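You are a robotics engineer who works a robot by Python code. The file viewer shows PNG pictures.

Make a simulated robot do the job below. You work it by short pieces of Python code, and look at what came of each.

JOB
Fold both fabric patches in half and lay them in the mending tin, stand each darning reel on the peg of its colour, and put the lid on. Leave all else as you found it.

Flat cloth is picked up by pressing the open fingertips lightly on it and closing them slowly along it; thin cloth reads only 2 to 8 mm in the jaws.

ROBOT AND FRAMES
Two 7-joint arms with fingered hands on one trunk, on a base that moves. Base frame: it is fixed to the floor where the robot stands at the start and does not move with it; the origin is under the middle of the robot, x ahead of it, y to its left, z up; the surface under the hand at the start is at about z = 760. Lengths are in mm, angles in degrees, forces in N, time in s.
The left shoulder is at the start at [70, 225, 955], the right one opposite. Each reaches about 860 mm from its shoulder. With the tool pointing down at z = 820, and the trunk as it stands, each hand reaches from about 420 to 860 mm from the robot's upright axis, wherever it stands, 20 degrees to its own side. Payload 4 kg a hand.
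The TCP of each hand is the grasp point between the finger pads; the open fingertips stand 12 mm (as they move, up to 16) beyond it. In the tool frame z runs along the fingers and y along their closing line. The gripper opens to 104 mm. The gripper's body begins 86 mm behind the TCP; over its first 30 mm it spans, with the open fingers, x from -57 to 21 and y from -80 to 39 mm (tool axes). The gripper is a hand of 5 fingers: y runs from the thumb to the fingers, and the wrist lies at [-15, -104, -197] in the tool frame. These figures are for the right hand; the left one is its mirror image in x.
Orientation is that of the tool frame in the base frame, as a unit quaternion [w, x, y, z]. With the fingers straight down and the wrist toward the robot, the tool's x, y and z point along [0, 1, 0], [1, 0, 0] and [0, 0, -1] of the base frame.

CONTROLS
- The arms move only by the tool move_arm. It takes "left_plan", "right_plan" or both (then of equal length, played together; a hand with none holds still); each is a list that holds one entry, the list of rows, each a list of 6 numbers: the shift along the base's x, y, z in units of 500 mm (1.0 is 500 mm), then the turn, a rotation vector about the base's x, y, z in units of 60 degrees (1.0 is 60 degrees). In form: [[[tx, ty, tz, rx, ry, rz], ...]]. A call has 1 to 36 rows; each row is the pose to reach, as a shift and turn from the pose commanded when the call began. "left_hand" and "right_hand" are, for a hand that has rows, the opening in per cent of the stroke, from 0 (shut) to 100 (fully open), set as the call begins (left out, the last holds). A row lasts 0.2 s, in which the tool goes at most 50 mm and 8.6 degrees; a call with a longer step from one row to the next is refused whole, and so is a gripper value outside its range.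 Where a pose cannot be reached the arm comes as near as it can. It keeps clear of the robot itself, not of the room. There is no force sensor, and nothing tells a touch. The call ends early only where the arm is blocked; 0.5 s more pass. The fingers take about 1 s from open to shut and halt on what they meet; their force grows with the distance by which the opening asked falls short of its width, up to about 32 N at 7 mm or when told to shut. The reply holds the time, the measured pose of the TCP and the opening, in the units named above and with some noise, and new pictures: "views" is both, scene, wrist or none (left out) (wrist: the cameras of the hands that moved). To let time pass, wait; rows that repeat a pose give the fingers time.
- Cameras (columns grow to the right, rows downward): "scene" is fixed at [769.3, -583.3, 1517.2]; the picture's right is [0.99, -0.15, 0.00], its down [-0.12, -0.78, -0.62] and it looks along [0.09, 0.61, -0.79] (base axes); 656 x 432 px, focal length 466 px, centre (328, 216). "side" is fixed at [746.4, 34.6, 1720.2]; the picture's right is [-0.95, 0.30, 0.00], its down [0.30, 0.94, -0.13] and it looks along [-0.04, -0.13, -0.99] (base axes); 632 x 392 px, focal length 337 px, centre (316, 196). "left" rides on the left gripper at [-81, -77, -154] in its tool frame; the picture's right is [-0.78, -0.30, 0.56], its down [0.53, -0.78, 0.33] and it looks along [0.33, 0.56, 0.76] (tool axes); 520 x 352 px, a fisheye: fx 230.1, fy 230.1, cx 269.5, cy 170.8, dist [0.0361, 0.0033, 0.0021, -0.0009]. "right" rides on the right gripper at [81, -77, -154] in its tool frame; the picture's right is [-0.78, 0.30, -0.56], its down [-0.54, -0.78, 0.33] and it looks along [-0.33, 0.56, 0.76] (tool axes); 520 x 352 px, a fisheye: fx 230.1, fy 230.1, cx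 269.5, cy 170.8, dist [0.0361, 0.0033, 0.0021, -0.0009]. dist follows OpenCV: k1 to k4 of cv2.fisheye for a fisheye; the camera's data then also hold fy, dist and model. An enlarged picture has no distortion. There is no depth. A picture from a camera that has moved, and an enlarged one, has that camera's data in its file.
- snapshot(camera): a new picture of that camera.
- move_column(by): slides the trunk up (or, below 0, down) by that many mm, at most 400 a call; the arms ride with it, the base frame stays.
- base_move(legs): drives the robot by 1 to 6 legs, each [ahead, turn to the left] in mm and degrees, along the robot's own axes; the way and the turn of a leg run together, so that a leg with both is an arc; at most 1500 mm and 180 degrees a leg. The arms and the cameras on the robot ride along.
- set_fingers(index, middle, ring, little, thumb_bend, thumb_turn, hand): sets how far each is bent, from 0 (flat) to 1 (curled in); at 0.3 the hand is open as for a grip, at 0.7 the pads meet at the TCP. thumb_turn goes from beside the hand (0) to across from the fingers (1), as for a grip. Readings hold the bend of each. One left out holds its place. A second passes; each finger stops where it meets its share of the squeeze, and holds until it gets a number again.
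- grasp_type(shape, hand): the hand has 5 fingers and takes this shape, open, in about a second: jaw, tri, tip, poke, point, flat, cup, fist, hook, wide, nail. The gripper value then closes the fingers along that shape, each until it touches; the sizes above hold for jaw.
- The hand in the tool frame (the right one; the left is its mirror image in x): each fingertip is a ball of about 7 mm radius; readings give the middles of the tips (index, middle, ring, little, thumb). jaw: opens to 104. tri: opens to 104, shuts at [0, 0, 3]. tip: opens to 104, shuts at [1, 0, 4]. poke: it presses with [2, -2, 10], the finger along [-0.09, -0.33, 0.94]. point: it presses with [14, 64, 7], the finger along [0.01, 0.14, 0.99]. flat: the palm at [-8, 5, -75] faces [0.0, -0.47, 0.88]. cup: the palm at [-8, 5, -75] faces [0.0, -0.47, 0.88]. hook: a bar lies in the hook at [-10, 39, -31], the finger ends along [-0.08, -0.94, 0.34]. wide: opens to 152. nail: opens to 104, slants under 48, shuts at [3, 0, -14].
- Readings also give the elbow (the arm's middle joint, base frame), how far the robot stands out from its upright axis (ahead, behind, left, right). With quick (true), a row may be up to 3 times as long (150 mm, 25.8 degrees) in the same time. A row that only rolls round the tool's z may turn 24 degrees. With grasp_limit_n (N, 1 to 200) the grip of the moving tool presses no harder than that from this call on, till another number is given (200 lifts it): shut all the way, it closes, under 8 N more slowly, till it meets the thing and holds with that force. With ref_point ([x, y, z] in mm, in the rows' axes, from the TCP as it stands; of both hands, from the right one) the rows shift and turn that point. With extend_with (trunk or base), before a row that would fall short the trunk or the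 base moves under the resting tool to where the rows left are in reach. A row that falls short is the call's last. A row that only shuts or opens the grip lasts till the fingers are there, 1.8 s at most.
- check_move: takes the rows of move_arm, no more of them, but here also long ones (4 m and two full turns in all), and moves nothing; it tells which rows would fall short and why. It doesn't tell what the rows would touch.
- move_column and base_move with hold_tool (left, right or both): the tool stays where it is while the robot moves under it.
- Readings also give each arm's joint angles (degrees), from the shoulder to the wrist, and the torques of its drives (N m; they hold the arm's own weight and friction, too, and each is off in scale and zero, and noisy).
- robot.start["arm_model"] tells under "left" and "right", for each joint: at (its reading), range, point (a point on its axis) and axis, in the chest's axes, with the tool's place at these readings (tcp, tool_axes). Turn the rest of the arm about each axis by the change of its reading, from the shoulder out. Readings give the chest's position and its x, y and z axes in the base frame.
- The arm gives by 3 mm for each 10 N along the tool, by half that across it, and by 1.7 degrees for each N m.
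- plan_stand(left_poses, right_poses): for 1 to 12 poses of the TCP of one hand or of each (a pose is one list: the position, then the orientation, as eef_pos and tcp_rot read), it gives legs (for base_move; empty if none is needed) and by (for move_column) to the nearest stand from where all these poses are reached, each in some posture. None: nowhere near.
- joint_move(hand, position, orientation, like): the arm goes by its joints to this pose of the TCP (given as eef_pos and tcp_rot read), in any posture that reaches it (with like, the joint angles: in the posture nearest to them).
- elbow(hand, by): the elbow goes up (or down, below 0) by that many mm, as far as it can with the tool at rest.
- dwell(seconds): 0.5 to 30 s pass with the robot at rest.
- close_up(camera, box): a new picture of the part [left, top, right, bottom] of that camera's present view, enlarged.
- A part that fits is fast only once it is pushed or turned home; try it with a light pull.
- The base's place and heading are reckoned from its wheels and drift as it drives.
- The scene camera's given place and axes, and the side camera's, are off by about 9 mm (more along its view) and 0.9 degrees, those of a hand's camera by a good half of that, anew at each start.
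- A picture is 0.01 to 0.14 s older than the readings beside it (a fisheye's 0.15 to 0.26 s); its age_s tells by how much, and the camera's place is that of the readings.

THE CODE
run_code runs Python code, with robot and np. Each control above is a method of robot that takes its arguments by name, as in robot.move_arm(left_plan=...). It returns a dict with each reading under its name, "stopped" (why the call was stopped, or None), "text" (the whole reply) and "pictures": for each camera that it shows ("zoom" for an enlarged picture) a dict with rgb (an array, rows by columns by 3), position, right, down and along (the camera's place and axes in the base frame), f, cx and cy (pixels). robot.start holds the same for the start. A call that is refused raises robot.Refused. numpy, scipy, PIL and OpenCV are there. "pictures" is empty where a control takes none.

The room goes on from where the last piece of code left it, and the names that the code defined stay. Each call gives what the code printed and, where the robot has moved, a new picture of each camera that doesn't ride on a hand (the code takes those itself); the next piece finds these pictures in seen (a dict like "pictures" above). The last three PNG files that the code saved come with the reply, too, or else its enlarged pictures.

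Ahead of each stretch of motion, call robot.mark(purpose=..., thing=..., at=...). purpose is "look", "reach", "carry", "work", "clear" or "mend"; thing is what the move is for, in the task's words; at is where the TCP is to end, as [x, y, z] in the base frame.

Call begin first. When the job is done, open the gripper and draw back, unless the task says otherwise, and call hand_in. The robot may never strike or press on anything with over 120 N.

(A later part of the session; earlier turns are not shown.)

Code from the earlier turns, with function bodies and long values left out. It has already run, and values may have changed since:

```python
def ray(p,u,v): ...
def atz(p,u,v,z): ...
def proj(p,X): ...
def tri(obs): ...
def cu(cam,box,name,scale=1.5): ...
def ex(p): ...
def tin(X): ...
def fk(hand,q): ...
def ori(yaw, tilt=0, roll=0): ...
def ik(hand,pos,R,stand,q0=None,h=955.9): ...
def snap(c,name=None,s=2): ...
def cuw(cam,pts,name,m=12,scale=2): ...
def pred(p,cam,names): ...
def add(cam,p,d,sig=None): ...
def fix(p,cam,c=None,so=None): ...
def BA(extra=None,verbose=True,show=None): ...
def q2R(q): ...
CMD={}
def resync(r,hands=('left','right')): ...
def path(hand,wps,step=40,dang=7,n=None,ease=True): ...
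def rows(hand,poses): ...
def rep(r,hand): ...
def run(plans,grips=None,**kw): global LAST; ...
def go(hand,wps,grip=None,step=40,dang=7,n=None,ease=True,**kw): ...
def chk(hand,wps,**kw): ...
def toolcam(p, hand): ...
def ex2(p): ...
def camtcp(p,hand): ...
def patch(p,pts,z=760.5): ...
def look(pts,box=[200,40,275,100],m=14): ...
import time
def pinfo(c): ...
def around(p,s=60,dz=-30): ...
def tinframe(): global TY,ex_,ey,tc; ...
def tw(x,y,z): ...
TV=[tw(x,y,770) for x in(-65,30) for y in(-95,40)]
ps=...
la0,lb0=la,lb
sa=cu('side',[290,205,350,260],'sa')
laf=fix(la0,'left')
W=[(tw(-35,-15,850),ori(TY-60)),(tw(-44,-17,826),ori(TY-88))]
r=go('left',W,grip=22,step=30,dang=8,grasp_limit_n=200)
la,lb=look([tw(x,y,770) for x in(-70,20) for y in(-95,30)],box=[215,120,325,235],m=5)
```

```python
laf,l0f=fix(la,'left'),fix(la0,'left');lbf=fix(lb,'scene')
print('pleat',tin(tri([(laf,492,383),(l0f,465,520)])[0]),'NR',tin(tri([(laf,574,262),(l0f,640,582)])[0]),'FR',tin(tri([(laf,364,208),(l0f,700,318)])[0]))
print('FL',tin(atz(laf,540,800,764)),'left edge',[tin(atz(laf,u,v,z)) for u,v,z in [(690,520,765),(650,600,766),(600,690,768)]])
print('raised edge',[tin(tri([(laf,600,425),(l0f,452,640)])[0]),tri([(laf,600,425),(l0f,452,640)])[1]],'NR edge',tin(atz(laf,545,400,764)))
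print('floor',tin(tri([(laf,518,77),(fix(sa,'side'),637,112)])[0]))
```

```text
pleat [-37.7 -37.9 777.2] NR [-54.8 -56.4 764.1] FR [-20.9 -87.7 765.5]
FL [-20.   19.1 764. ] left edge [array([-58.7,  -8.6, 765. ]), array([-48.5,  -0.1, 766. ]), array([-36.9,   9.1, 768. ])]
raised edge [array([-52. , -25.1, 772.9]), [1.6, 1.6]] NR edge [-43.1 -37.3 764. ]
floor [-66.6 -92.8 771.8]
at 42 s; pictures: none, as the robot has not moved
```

```python
robot.mark(purpose='mend',thing='red fabric patch (take it by a corner to refold it)',at=list(map(float,tw(-47,-22,773))))
r=go('left',[(tw(-46.5,-22,795),ori(TY-90)),(tw(-46.5,-22,773.5),ori(TY-90,-0.5))],step=12)
r=run({'left':[CMD['left']]},{'left':0},grasp_limit_n=7.5)
time.sleep(0.3)
la,lb=look([tw(x,y,770) for x in(-70,20) for y in(-95,30)],box=[225,145,305,230],m=5)
```

```text
left t 43.7 stop None pos [706.   57.3 774.5] err [0.1 1.4 1. ] rot err [0.  0.1 0.1] gap 24.6
  tips [[0.0, 18.4, 4.0], [8.7, -4.2, -46.8], [24.7, -6.9, -56.6], [37.2, -7.8, -61.9], [0.4, -18.4, 3.4]] bend [0.61, 0.93, 0.95, 0.96, 0.61, 1.0] 
  q [73.2, 29.5, -61.5, 85.0, 99.2, -81.1, -43.7] tq [15.71, 0.39, 7.01, 2.48, 0.22, 0.3, -0.05] elbow [521.5, 372.5, 884.5]
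left t 44.4 stop None pos [706.1  57.3 774.5] err [0.2 1.4 1. ] rot err [0.2 0.2 0.2] gap 15.6
  tips [[0.3, 14.6, 4.3], [8.7, -4.2, -46.8], [24.7, -6.9, -56.6], [37.2, -7.8, -61.9], [-0.5, -14.1, 3.2]] bend [0.65, 0.93, 0.95, 0.96, 0.63, 1.0] 
  q [73.3, 29.5, -61.6, 85.0, 99.2, -81.1, -43.7] tq [15.35, 0.37, 7.22, 2.5, 0.33, 0.37, -0.07] elbow [521.5, 372.5, 884.5]
cam tcp [706.3  56.5 776.4] [0.09, -0.1, -0.32]
at 44 s; pictures: scene, side, la.png, lb.png
```

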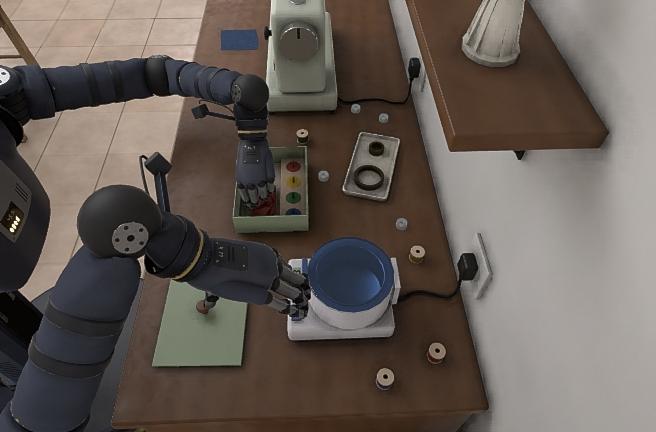

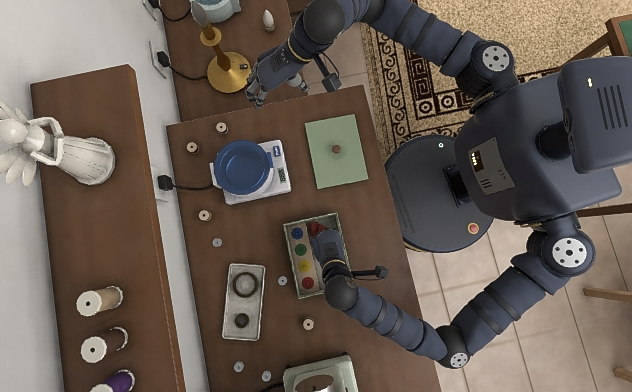

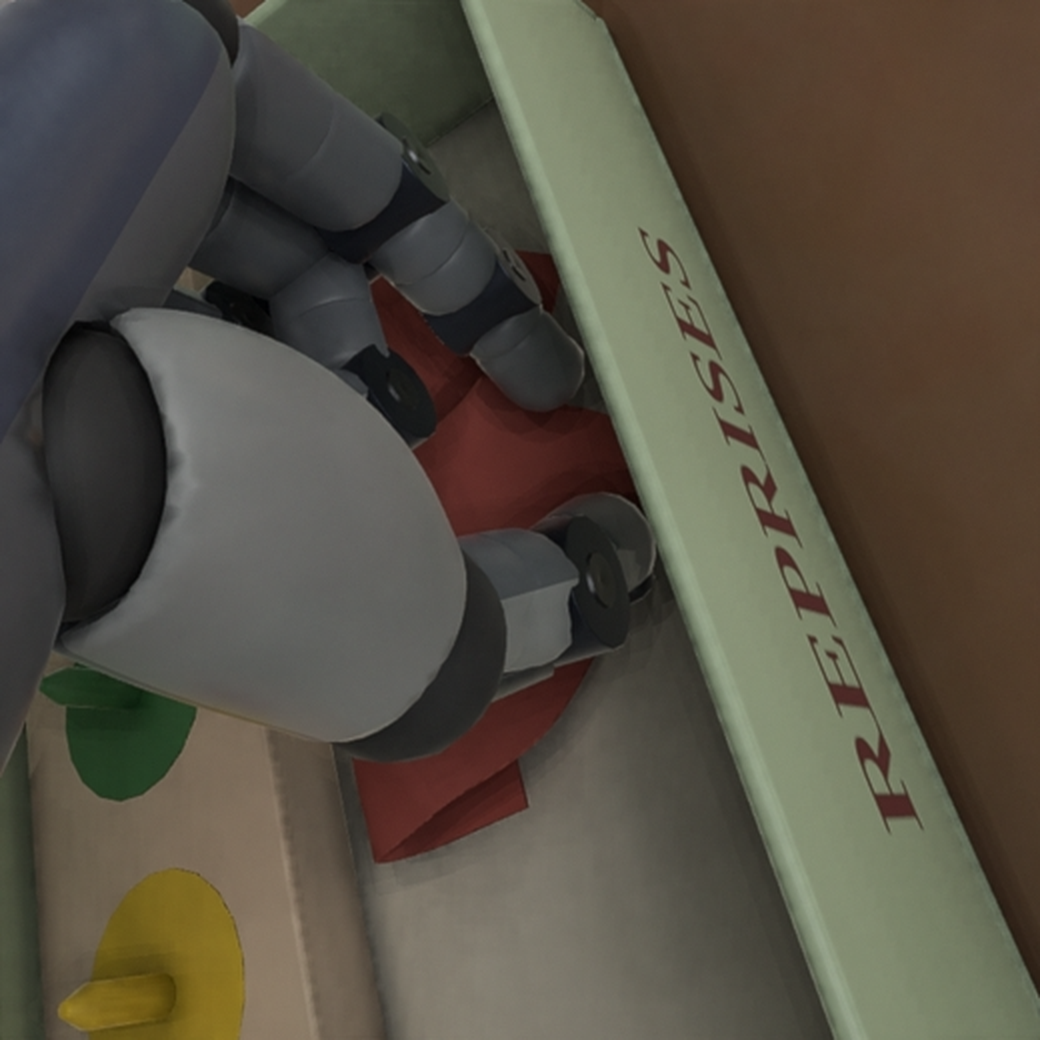

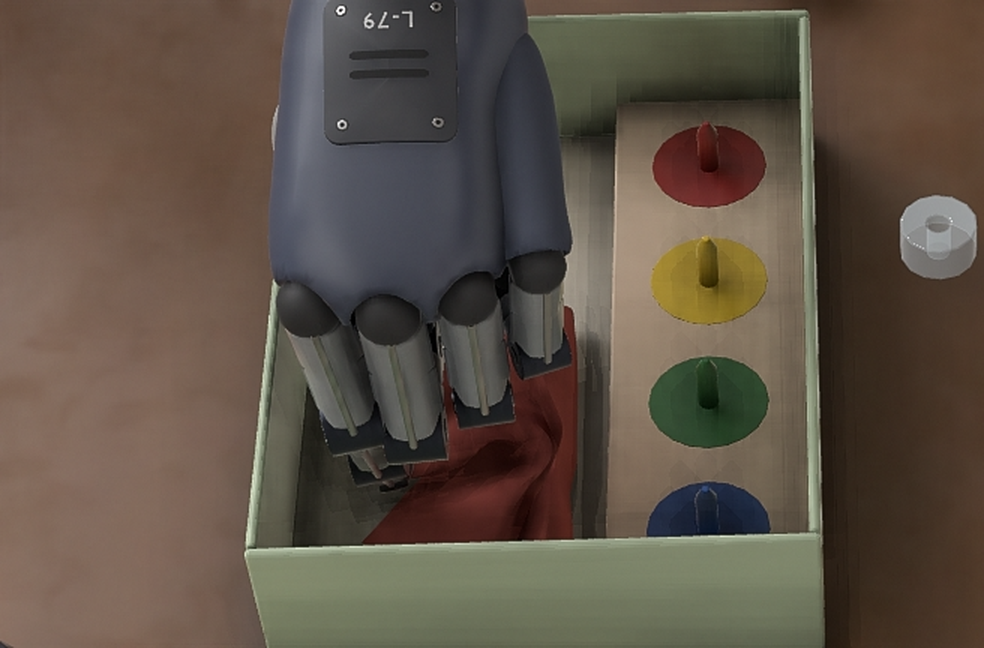

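```python
r=robot.dwell(seconds=1.0);LAST=r;rep(r,'left')
la,lb=look([tw(x,y,770) for x in(-70,0) for y in(-70,20)],box=[225,145,305,230],m=5)
```

```text
left t 45.4 stop None pos [706.3  56.4 774.6] err [0.4 0.5 1.1] rot err [0.2 0.2 0.2] gap 0.0
  tips [[-1.5, 3.3, 3.6], [8.7, -4.2, -46.8], [24.7, -6.9, -56.6], [37.2, -7.8, -61.9], [0.4, -7.1, 3.0]] bend [0.69, 0.93, 0.95, 0.96, 0.71, 1.0] 
  q [73.2, 29.4, -61.5, 85.0, 99.2, -81.0, -43.7] tq [15.2, 1.05, 6.48, 2.44, 0.06, 0.21, -0.06] elbow [522.1, 371.3, 880.8]
cam tcp [704.5  55.8 775.2] [-0.06, -0.1, -0.26]
at 45 s; pictures: scene, side, la.png, lb.png
```

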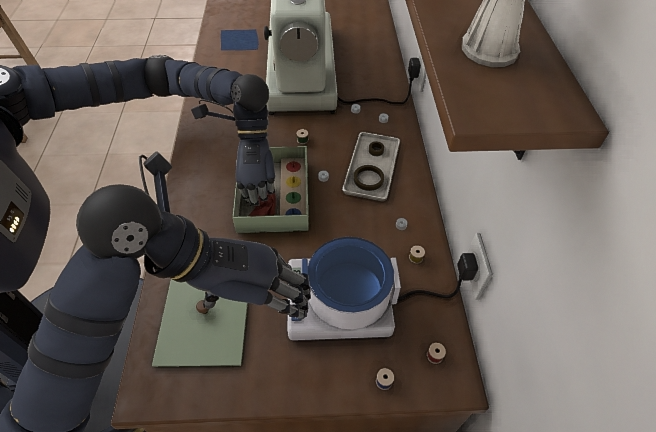

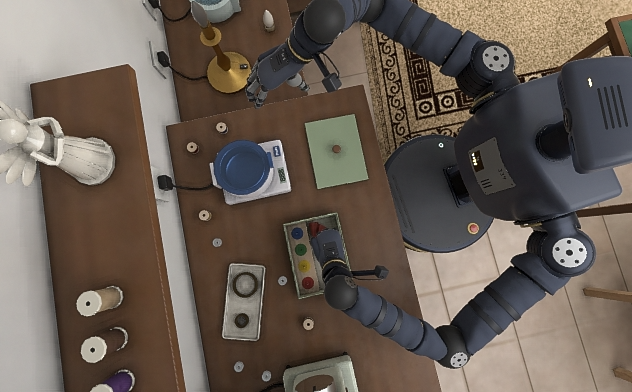

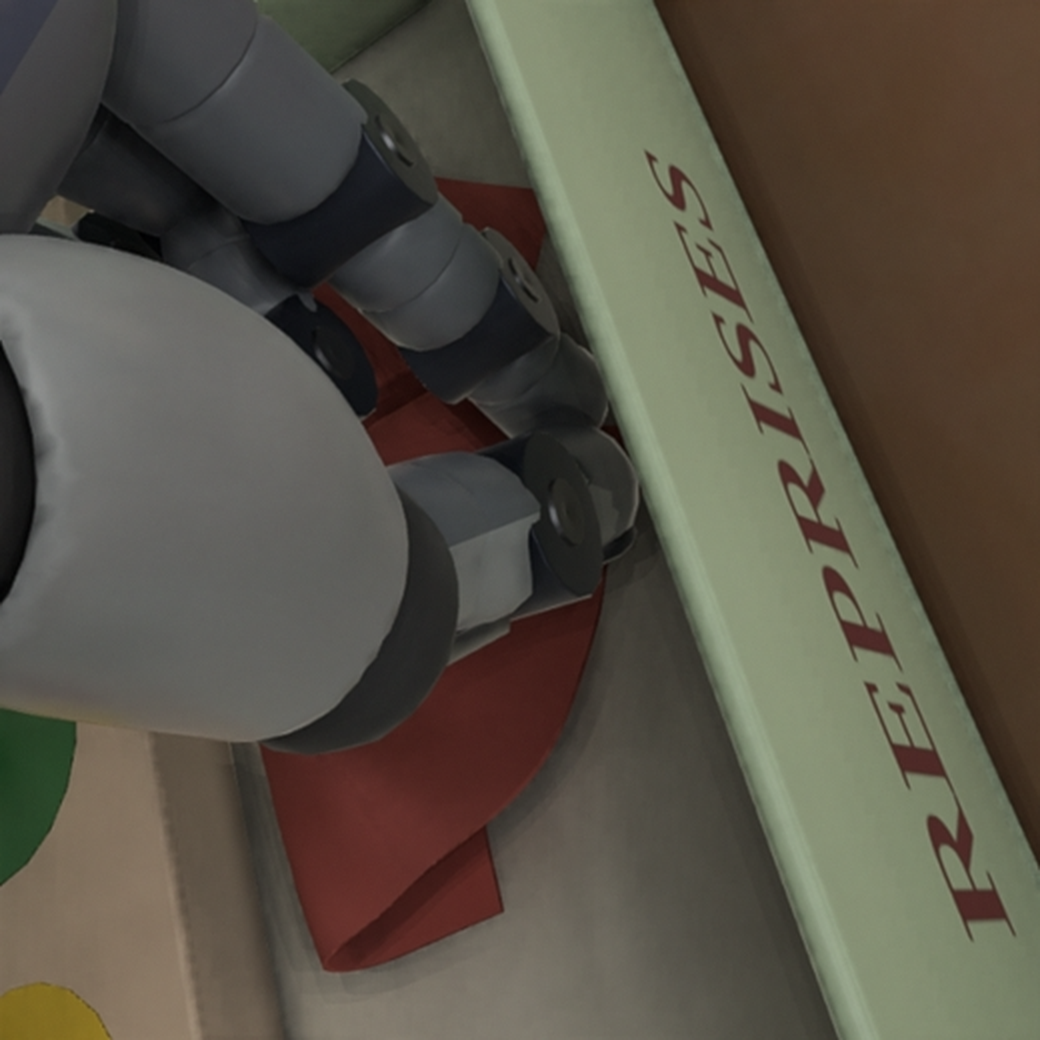

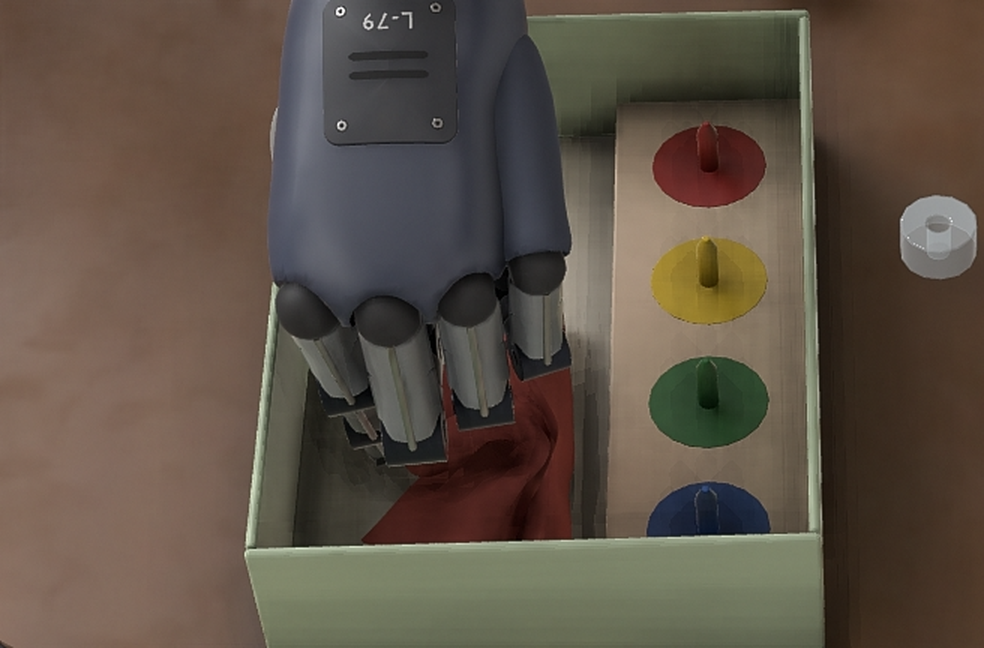

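```python
robot.mark(purpose='mend',thing='red fabric patch (lift it out by the corner)',at=list(map(float,tw(-35,-10,850))))
r=go('left',[(tw(-45,-21,800),ori(TY-90)),(tw(-35,-10,850),ori(TY-90))],step=20)
time.sleep(0.3)
la,lb=look([tw(x,y,790) for x in(-70,20) for y in(-95,30)],box=[215,125,315,230],m=10)
```

```text
left t 47.0 stop None pos [718.7  67.8 849.8] err [ 0.2  1.  -0.2] rot err [0.2 0.2 0.2] gap 0.0
  tips [[-2.4, 3.1, 4.2], [9.2, -4.2, -53.4], [25.5, -5.9, -61.4], [37.2, -7.3, -66.9], [1.0, -5.4, 2.9]] bend [0.69, 0.98, 0.99, 1.0, 0.7, 1.0] 
  q [82.3, 27.7, -60.0, 79.2, 104.0, -88.1, -42.7] tq [18.17, -0.04, 7.86, 2.13, 0.38, 0.45, 0.01] elbow [531.8, 364.2, 923.2]
cam tcp [718.3  67.1 850.1] [0.1, -0.16, -0.33]
at 47 s; pictures: scene, side, la.png, lb.png
```

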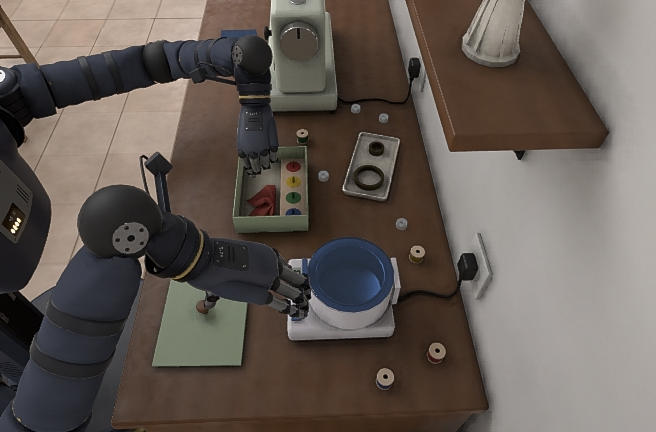

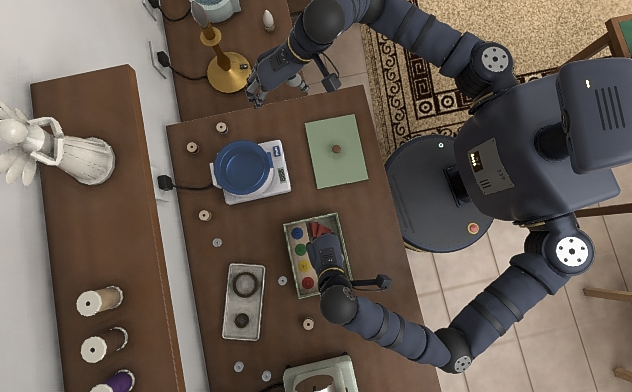

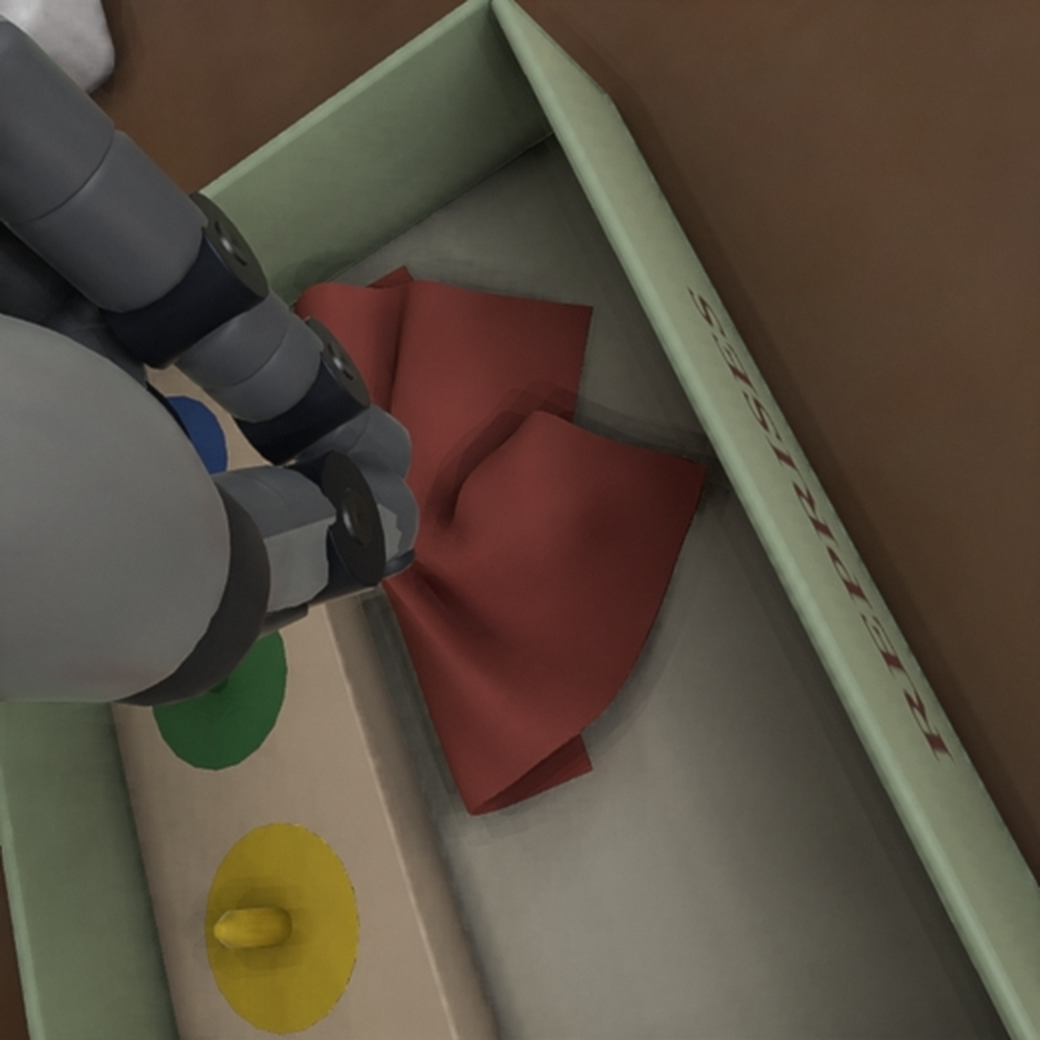

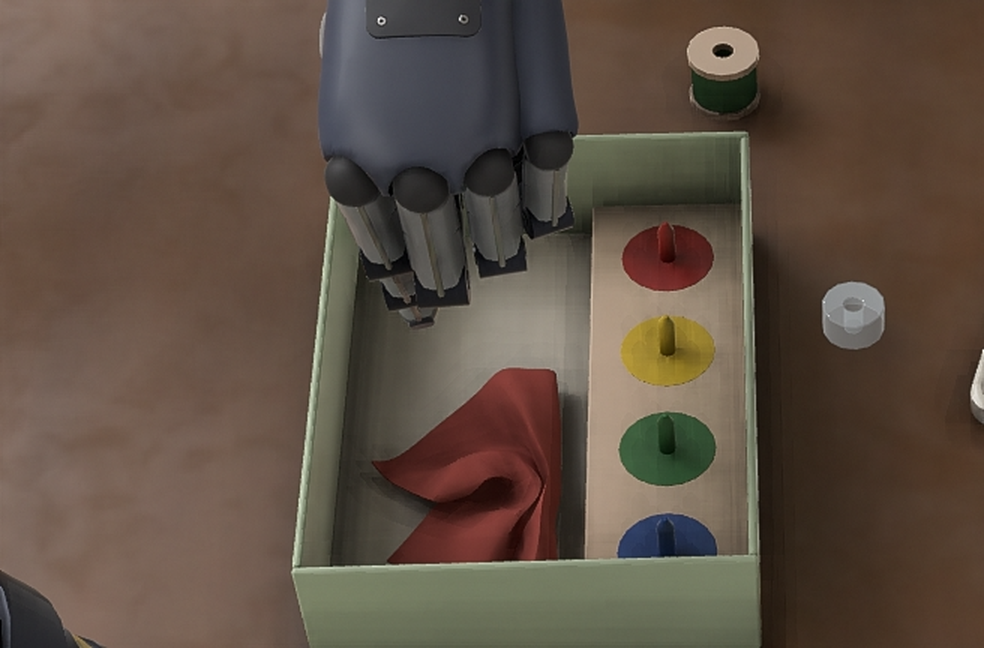

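```python
robot.mark(purpose='mend',thing='red fabric patch (smooth out the pleat)',at=list(map(float,tw(-48,30,774))))
r=go('left',[(tw(-46,-15,800),ori(TY-90)),(tw(-47,-16,773),ori(TY-90))],step=22)
r=go('left',[(tw(-50,8,773),None),(tw(-48,28,773),None)],step=9)
r=go('left',[(tw(-47,27,790),None),(tw(-30,8,822),None)],step=18)
time.sleep(0.3)
TV=[tw(x,y,770) for x in(-70,20) for y in(-95,55)]
la,lb=look(TV,box=[215,125,315,230],m=5)
```

```text
left t 48.7 stop None pos [705.6  61.7 775.8] err [-0.4 -0.2  2.8] rot err [0.2 0.1 0.2] gap 0.0
  tips [[-4.0, 2.6, 4.3], [8.9, -3.4, -55.8], [25.1, -4.9, -62.8], [36.8, -5.4, -69.4], [1.5, -3.9, 3.0]] bend [0.7, 0.99, 1.0, 1.0, 0.7, 1.0] 
  q [74.3, 30.4, -62.6, 85.4, 100.1, -81.0, -43.8] tq [14.94, 0.54, 6.65, 2.42, 0.36, 0.11, -0.03] elbow [520.7, 379.4, 882.0]
left t 50.5 stop None pos [710.5 104.5 774.6] err [ 1.4 -1.3  1.6] rot err [-0.1  0.   0.1] gap 0.0
  tips [[-1.6, 4.2, 3.7], [9.4, -1.4, -58.5], [23.9, -3.5, -63.8], [36.4, -4.9, -70.9], [2.9, -3.1, 2.2]] bend [0.68, 1.0, 1.0, 1.0, 0.7, 1.0] 
  q [73.1, 35.0, -60.5, 85.2, 102.0, -83.2, -48.3] tq [15.01, 1.42, 6.69, 1.58, -0.18, -0.03, -0.15] elbow [505.6, 400.6, 882.7]
left t 51.7 stop None pos [726.8  85.2 822.2] err [1.7 1.  0.2] rot err [0.2 0.1 0.2] gap 0.0
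  tips [[-1.6, 4.2, 3.7], [9.1, -3.1, -53.0], [25.5, -6.7, -61.1], [36.1, -6.2, -67.0], [1.8, -4.0, 3.3]] bend [0.7, 0.97, 0.99, 1.0, 0.7, 1.0] 
  q [79.8, 29.9, -60.9, 79.0, 103.8, -86.6, -46.5] tq [18.0, 0.2, 8.29, 1.99, 0.42, 0.35, -0.05] elbow [530.0, 375.8, 911.3]
cam tcp [724.5  83.2 822.9] [-0.05, -0.03, -0.21]
at 53 s; pictures: scene, side, la.png, lb.png
```

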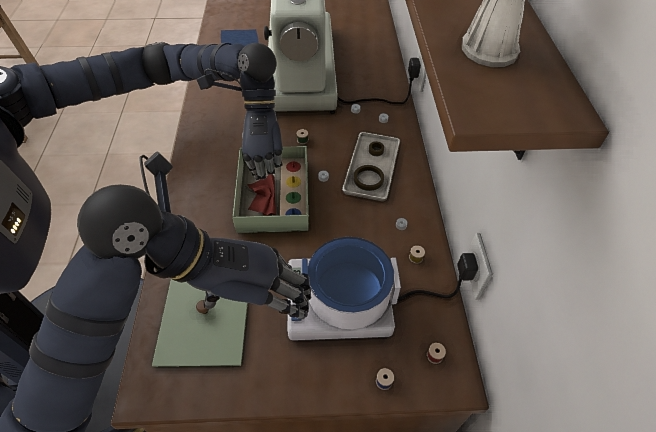

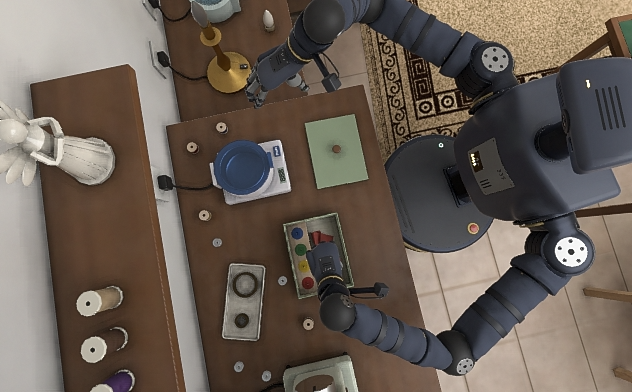

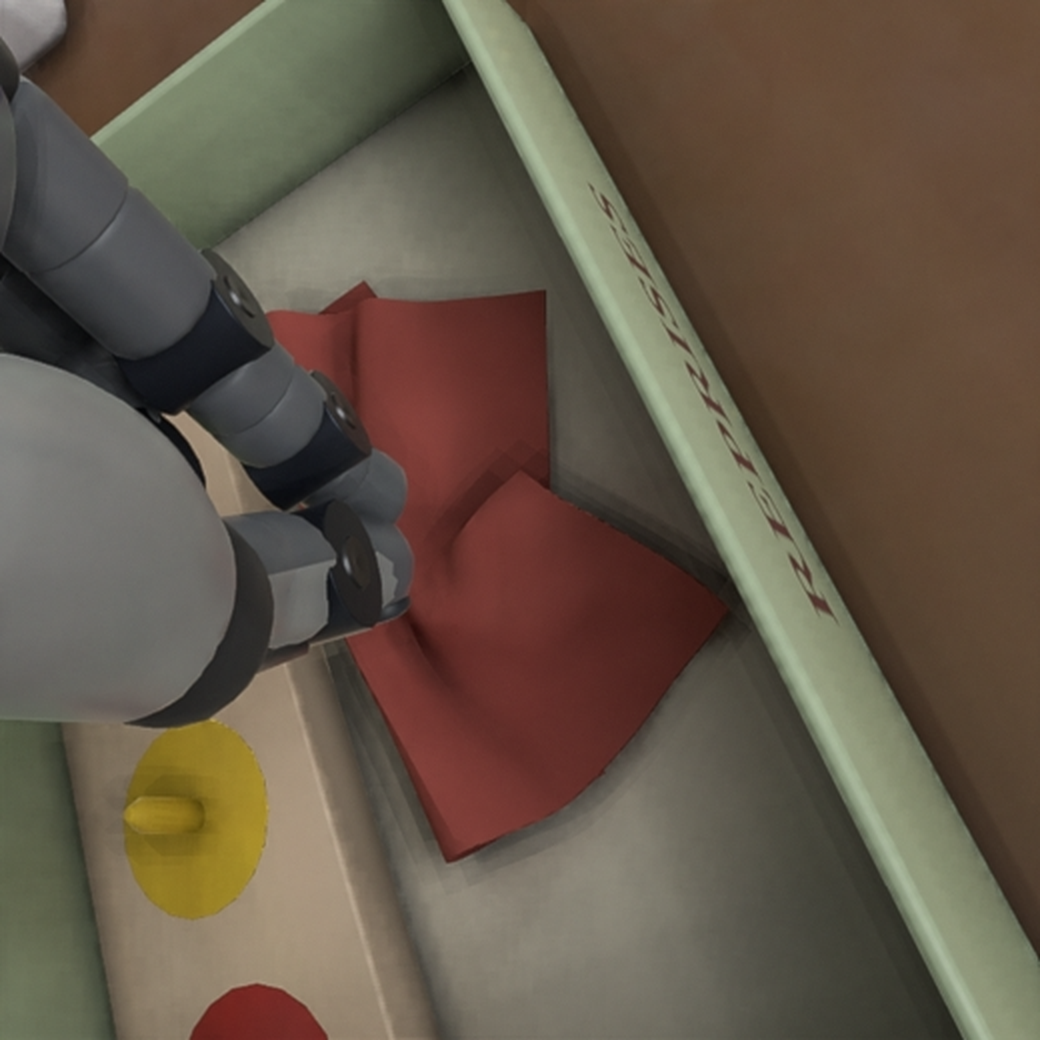

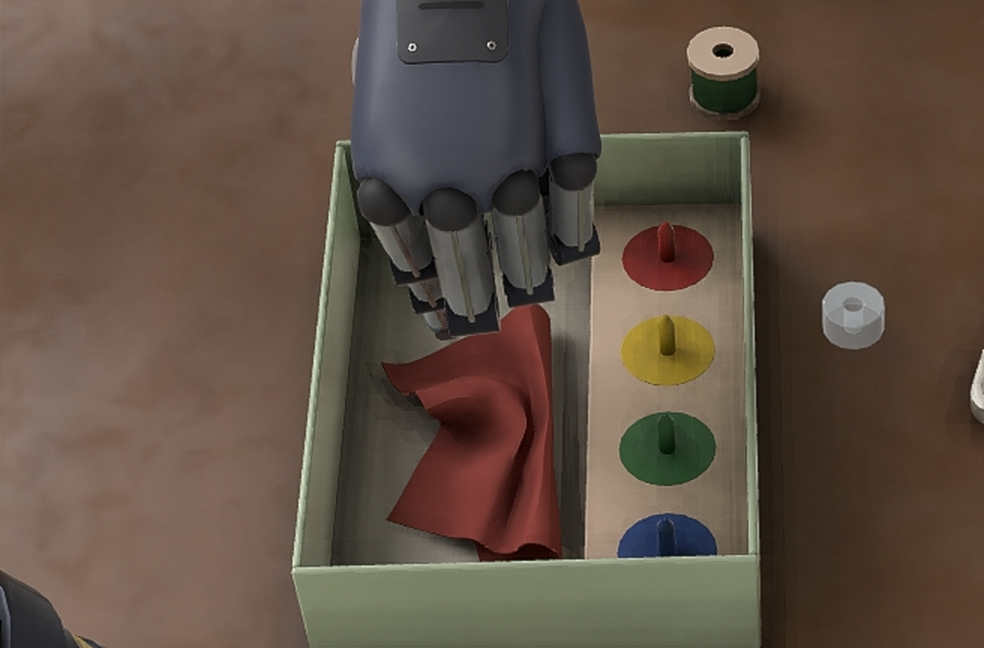

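```python
laf,lbf=fix(la,'left'),fix(lb,'scene')
for n,a,b in [('NL',(728,604),(381,362)),('NR',(546,291),(386,520)),('pleat',(520,471),(430,411)),('foldL',(450,862),(545,310)),('FR',(364,281),(478,560))]:
    X,e=tri([(laf,*a),(lbf,*b)]);print(n,tin(X),e)
print([tin(atz(laf,u,v,z)) for u,v,z in [(605,773,765),(550,485,765),(360,300,767),(640,725,768)]])
lc=cu('scene',[240,165,290,222],'lc')
```

```text
NL [-61.2  29.2 768.6] [1.9, 1.9]
NR [-55.5 -39.9 763.6] [1.5, 1.5]
pleat [-41.   -3.6 778.4] [2.0, 2.0]
foldL [ -2.1  47.6 773.6] [1.9, 1.9]
FR [-22.5 -62.4 768. ] [1.7, 1.7]
[array([-31.6,  42.9, 765. ]), array([-42.6,  -4.9, 765. ]), array([-21.3, -60.1, 767. ]), array([-41.4,  39.2, 768. ])]
at 55 s; pictures: lc.png
```

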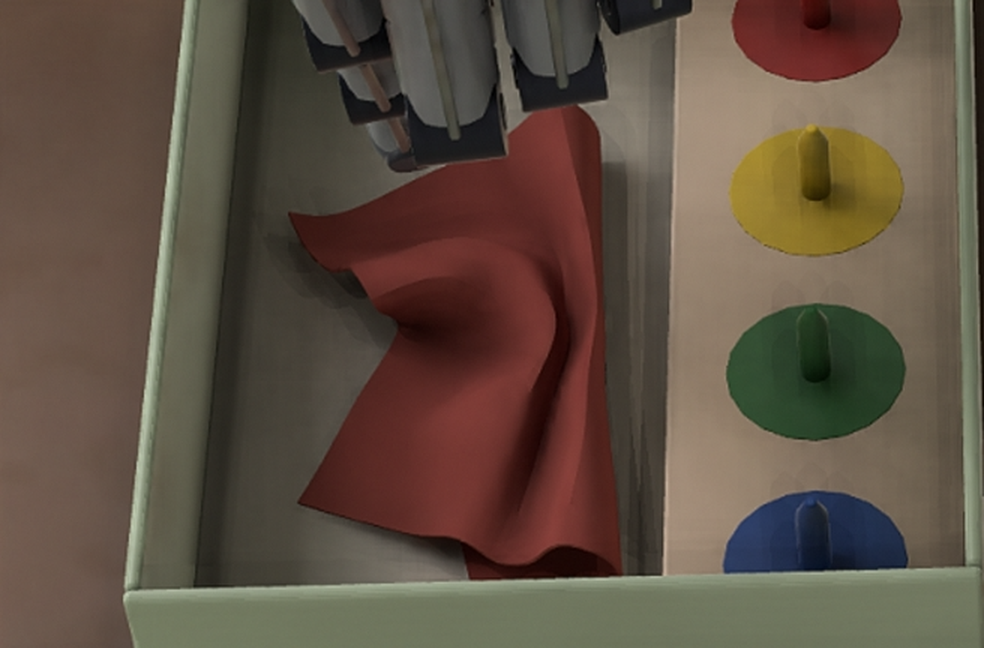

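```python
robot.mark(purpose='mend',thing='red fabric patch (spread the top layer flat)',at=list(map(float,tw(-45,-5,772))))
r=go('left',[(tw(-43,-4,805),ori(TY-90)),(tw(-45,-5,772),ori(TY-90))],grip=49,step=12,grasp_limit_n=200)
r=run({'left':[CMD['left']]*2},{'left':68})
r=run({'left':[CMD['left']]*2},{'left':88})
time.sleep(0.3)
la,lb=look(TV,box=[225,145,305,230],m=5)
```

```text
left t 56.7 stop None pos [709.5  72.6 773.9] err [ 0.5 -0.1  1.9] rot err [-0.2 -0.2  0.1] gap 50.1
  tips [[-1.2, 32.8, 3.7], [7.9, -4.2, -47.5], [24.7, -7.7, -55.9], [36.7, -7.8, -62.1], [-0.5, -34.3, 2.9]] bend [0.5, 0.93, 0.95, 0.96, 0.5, 1.0] 
  q [73.9, 31.2, -61.9, 84.6, 100.6, -81.5, -45.6] tq [13.41, 0.94, 6.06, 2.09, -0.01, 0.03, -0.11] elbow [519.7, 380.9, 880.9]
left t 58.4 stop None pos [709.4  72.9 773.6] err [0.4 0.2 1.6] rot err [-0.  -0.1  0.2] gap 27.4
  tips [[-0.7, 19.3, 4.0], [8.4, -3.9, -54.2], [24.7, -5.7, -61.3], [36.1, -7.0, -66.8], [-0.2, -22.6, 2.8]] bend [0.6, 0.98, 0.99, 1.0, 0.59, 1.0] 
  q [74.0, 31.2, -62.0, 84.6, 100.5, -81.6, -45.5] tq [14.71, 0.94, 6.31, 2.18, -0.14, 0.03, -0.07] elbow [517.5, 382.7, 882.7]
left t 59.7 stop None pos [709.1  72.3 772.5] err [ 0.1 -0.4  0.5] rot err [0.  0.  0.2] gap 97.1
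  tips [[-0.4, 53.7, 3.6], [9.5, -3.6, -47.4], [24.2, -7.0, -55.0], [36.3, -8.2, -61.8], [-1.3, -60.9, 1.0]] bend [0.33, 0.93, 0.95, 0.96, 0.32, 0.97] 
  q [73.8, 31.2, -62.1, 84.6, 100.5, -81.5, -45.5] tq [15.85, 1.34, 8.18, 2.52, 0.35, 0.29, -0.06] elbow [517.9, 381.1, 883.4]
cam tcp [709.8  72.2 773.3] [-0.0, 0.01, -0.19]
at 60 s; pictures: scene, side, la.png, lb.png
```

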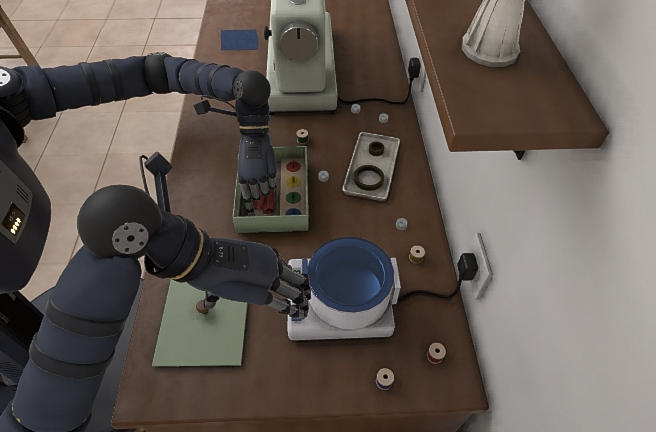

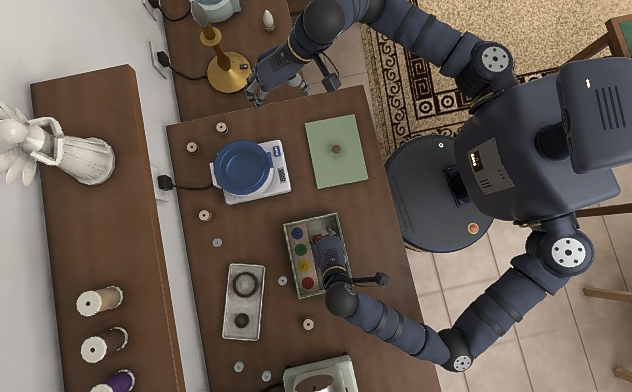

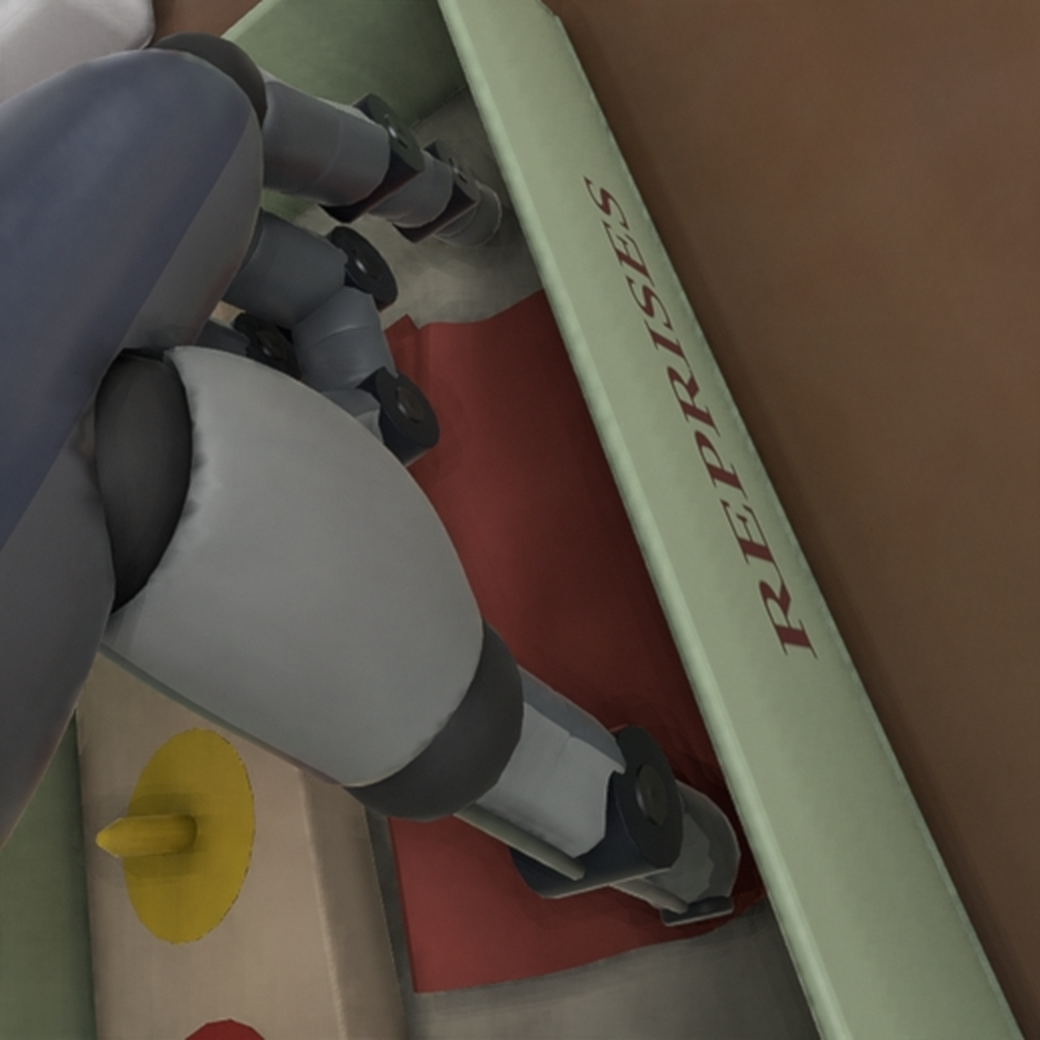

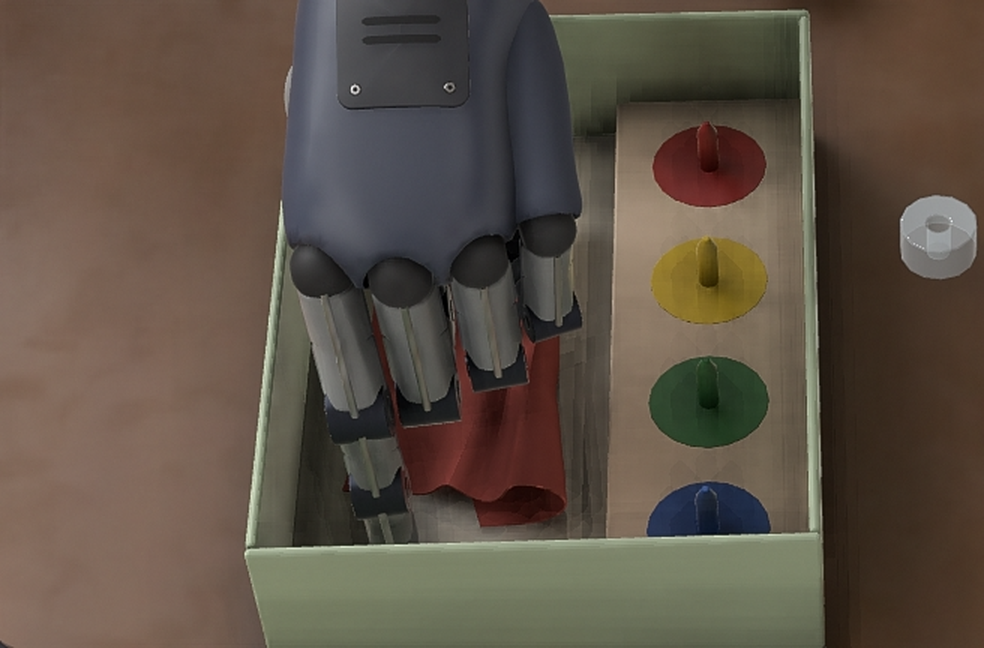

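```python
robot.mark(purpose='mend',thing='red fabric patch (rise to pinch its edge)',at=list(map(float,tw(-35,25,835))))
r=go('left',[(tw(-45,-5,795),None),(tw(-42,5,822),None),(tw(-35,25,835),None)],step=20)
time.sleep(0.3)
TV=[tw(x,y,770) for x in(-70,20) for y in(-75,85)]
la,lb=look(TV,box=[225,145,305,230],m=5)
```

```text
left t 61.2 stop None pos [723.4 104.  835.1] err [1.7 2.4 0.1] rot err [0.  0.  0.2] gap 94.5
  tips [[-0.2, 52.3, 4.2], [9.5, -3.6, -47.4], [24.2, -7.0, -55.0], [36.3, -8.2, -61.8], [-0.8, -54.6, 3.1]] bend [0.34, 0.93, 0.95, 0.96, 0.34, 0.98] 
  q [80.2, 32.2, -59.7, 79.9, 105.0, -88.3, -47.0] tq [17.99, -0.03, 7.96, 1.97, 0.44, 0.33, 0.0] elbow [524.1, 388.4, 915.5]
cam tcp [721.8 103.8 833.7] [-0.05, -0.02, -0.29]
at 61 s; pictures: scene, side, la.png, lb.png
```

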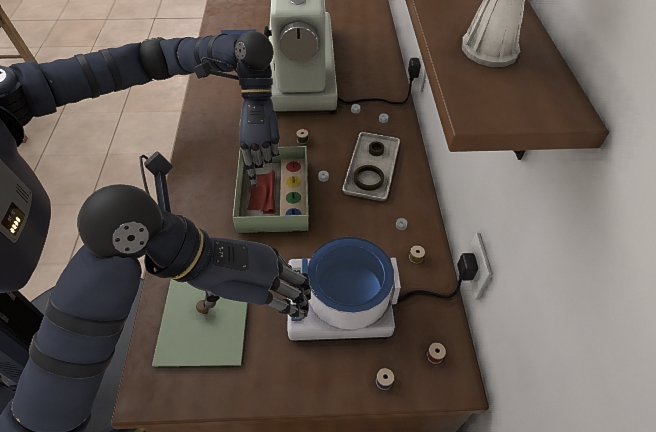

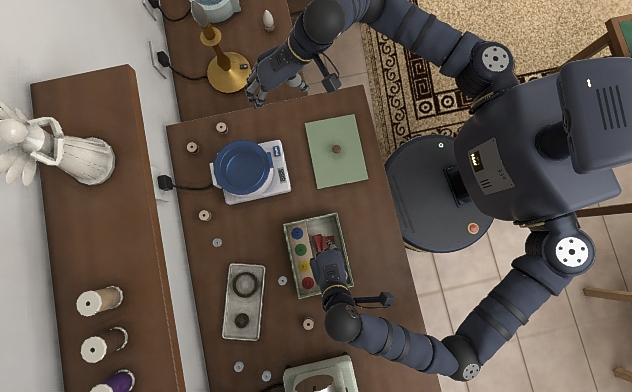

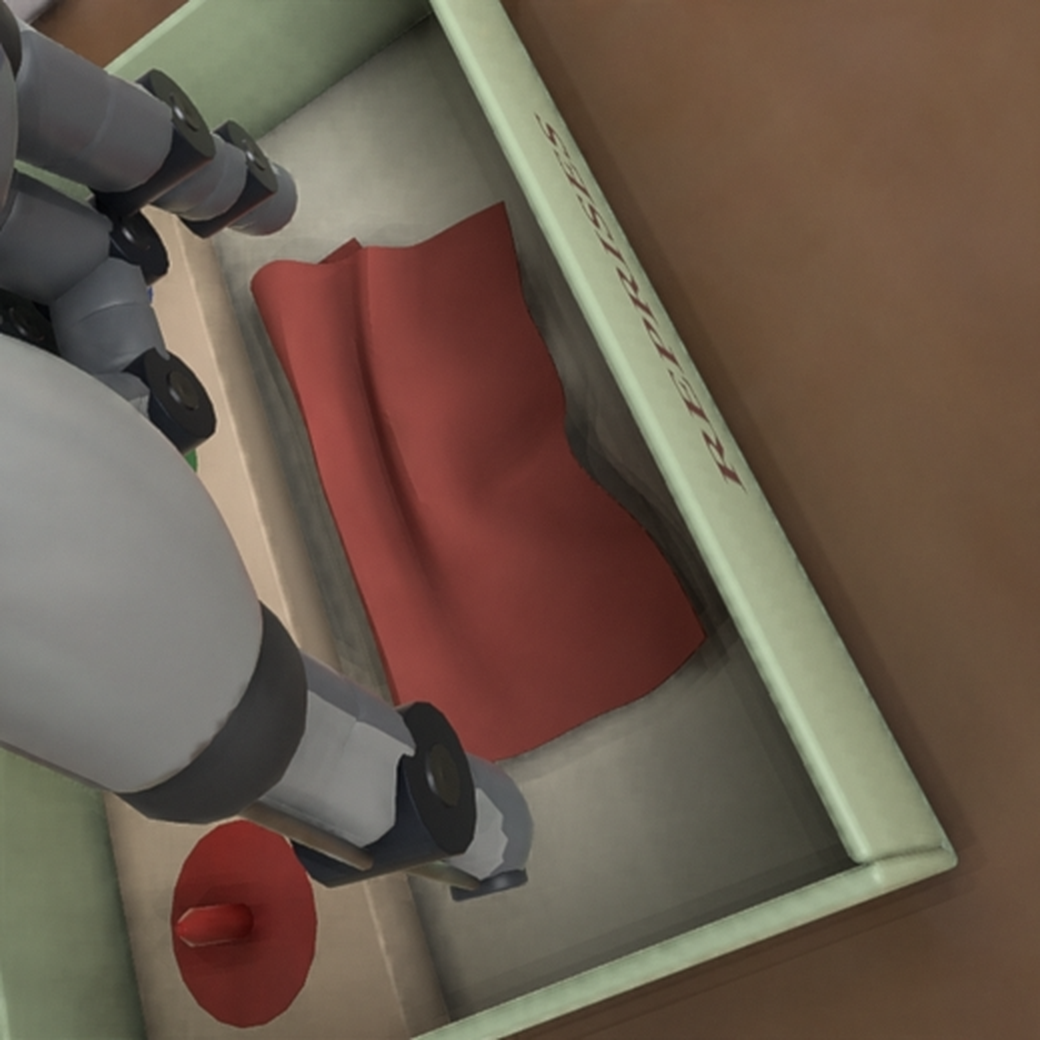

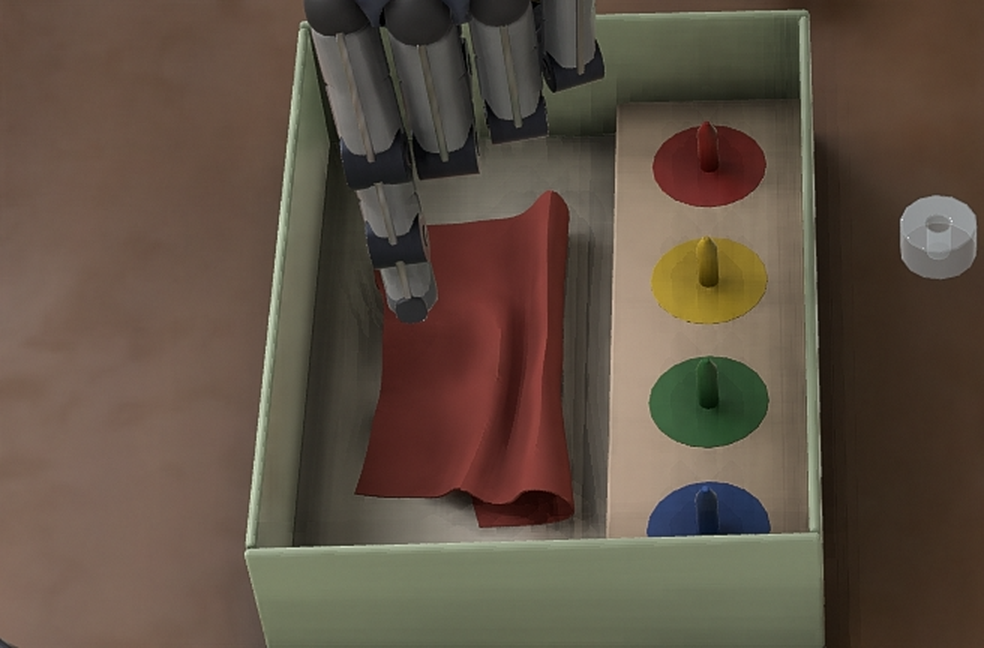

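```python
laf,lbf=fix(la,'left'),fix(lb,'scene')
for n,a,b in [('NR',(503,201),(355,493)),('FR',(357,238),(479,527)),('foldR',(252,280),(572,505))]:
    X,e=tri([(laf,*a),(lbf,*b)]);print(n,tin(X),e)
print('near edge',[tin(atz(laf,u,v,767)) for u,v in [(520,280),(560,380),(568,440),(590,480),(650,535),(706,636)]])
print('left edge',[tin(atz(laf,u,v,766)) for u,v in [(640,698),(500,761)]])
print('wrinkle',[tin(atz(laf,u,v,771)) for u,v in [(365,300),(390,450),(440,580)]])
print('scene near edge',[tin(atz(lbf,u,v,766)) for u,v in [(370,440),(382,380),(384,330),(376,280)]])
```

```text
NR [-56.7 -39.8 762.4] [0.9, 0.9]
FR [-21.5 -53.1 762.2] [0.9, 0.9]
foldR [  4.4 -53.5 770.7] [1.7, 1.7]
near edge [array([-54.9, -18.8, 767. ]), array([-53.8,   4.7, 767. ]), array([-50.3,  16.2, 767. ]), array([-51. ,  25.1, 767. ]), array([-56.9,  39.2, 767. ]), array([-58.3,  58.6, 767. ])]
left edge [array([-42.8,  62.9, 766. ]), array([-13.6,  62.6, 766. ])]
wrinkle [array([-22.6, -32.4, 771. ]), array([-16.2,   1.3, 771. ]), array([-16.9,  29.9, 771. ])]
scene near edge [array([-52.3, -23.2, 766. ]), array([-50.1,  -0.9, 766. ]), array([-50.6,  18.3, 766. ]), array([-54.1,  38. , 766. ])]
at 61 s; pictures: none, as the robot has not moved
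```

```python
robot.mark(purpose='mend',thing='red fabric patch (pinch the top edge to even up the fold)',at=list(map(float,tw(-42,10,772))))
r=go('left',[(tw(-41,11,800),ori(TY-90)),(tw(-42,10,771.8),ori(TY-90))],grip=27,step=13)
time.sleep(0.3)
r=run({'left':[CMD['left']]*8},{'left':0},grasp_limit_n=7)
time.sleep(0.3)
la,lb=look([tw(x,y,770) for x in(-70,10) for y in(-55,65)],box=[225,145,305,230],m=5)
```

```text
left t 63.1 stop None pos [714.1  87.9 774.2] err [0.7 0.5 2.4] rot err [-0.1 -0.1  0.2] gap 25.2
  tips [[-1.4, 16.3, 1.8], [9.5, -3.6, -47.4], [24.2, -7.0, -55.0], [37.1, -8.1, -61.5], [-1.2, -17.3, 2.0]] bend [0.65, 0.93, 0.95, 0.96, 0.61, 1.0] 
  q [73.4, 32.4, -61.1, 83.6, 100.9, -82.5, -47.7] tq [13.99, 0.99, 5.72, 2.06, -0.25, -0.01, -0.08] elbow [512.5, 387.0, 882.0]
left t 65.5 stop None pos [714.7  87.3 776.3] err [ 1.3 -0.1  4.5] rot err [-0.1 -0.2  0.1] gap 0.1
  tips [[-1.2, 6.4, 5.0], [8.6, -3.8, -51.0], [24.3, -7.1, -59.1], [35.7, -7.6, -65.3], [0.1, -6.8, 4.1]] bend [0.66, 0.95, 0.97, 0.99, 0.7, 1.0] 
  q [73.5, 32.3, -61.0, 83.6, 101.0, -82.5, -47.6] tq [12.85, 1.47, 4.59, 1.52, -0.61, -0.42, -0.09] elbow [515.1, 387.7, 882.8]
cam tcp [715.3  86.9 776.7] [-0.22, 0.23, -0.27]
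at 67 s; pictures: scene, side, la.png, lb.png
```

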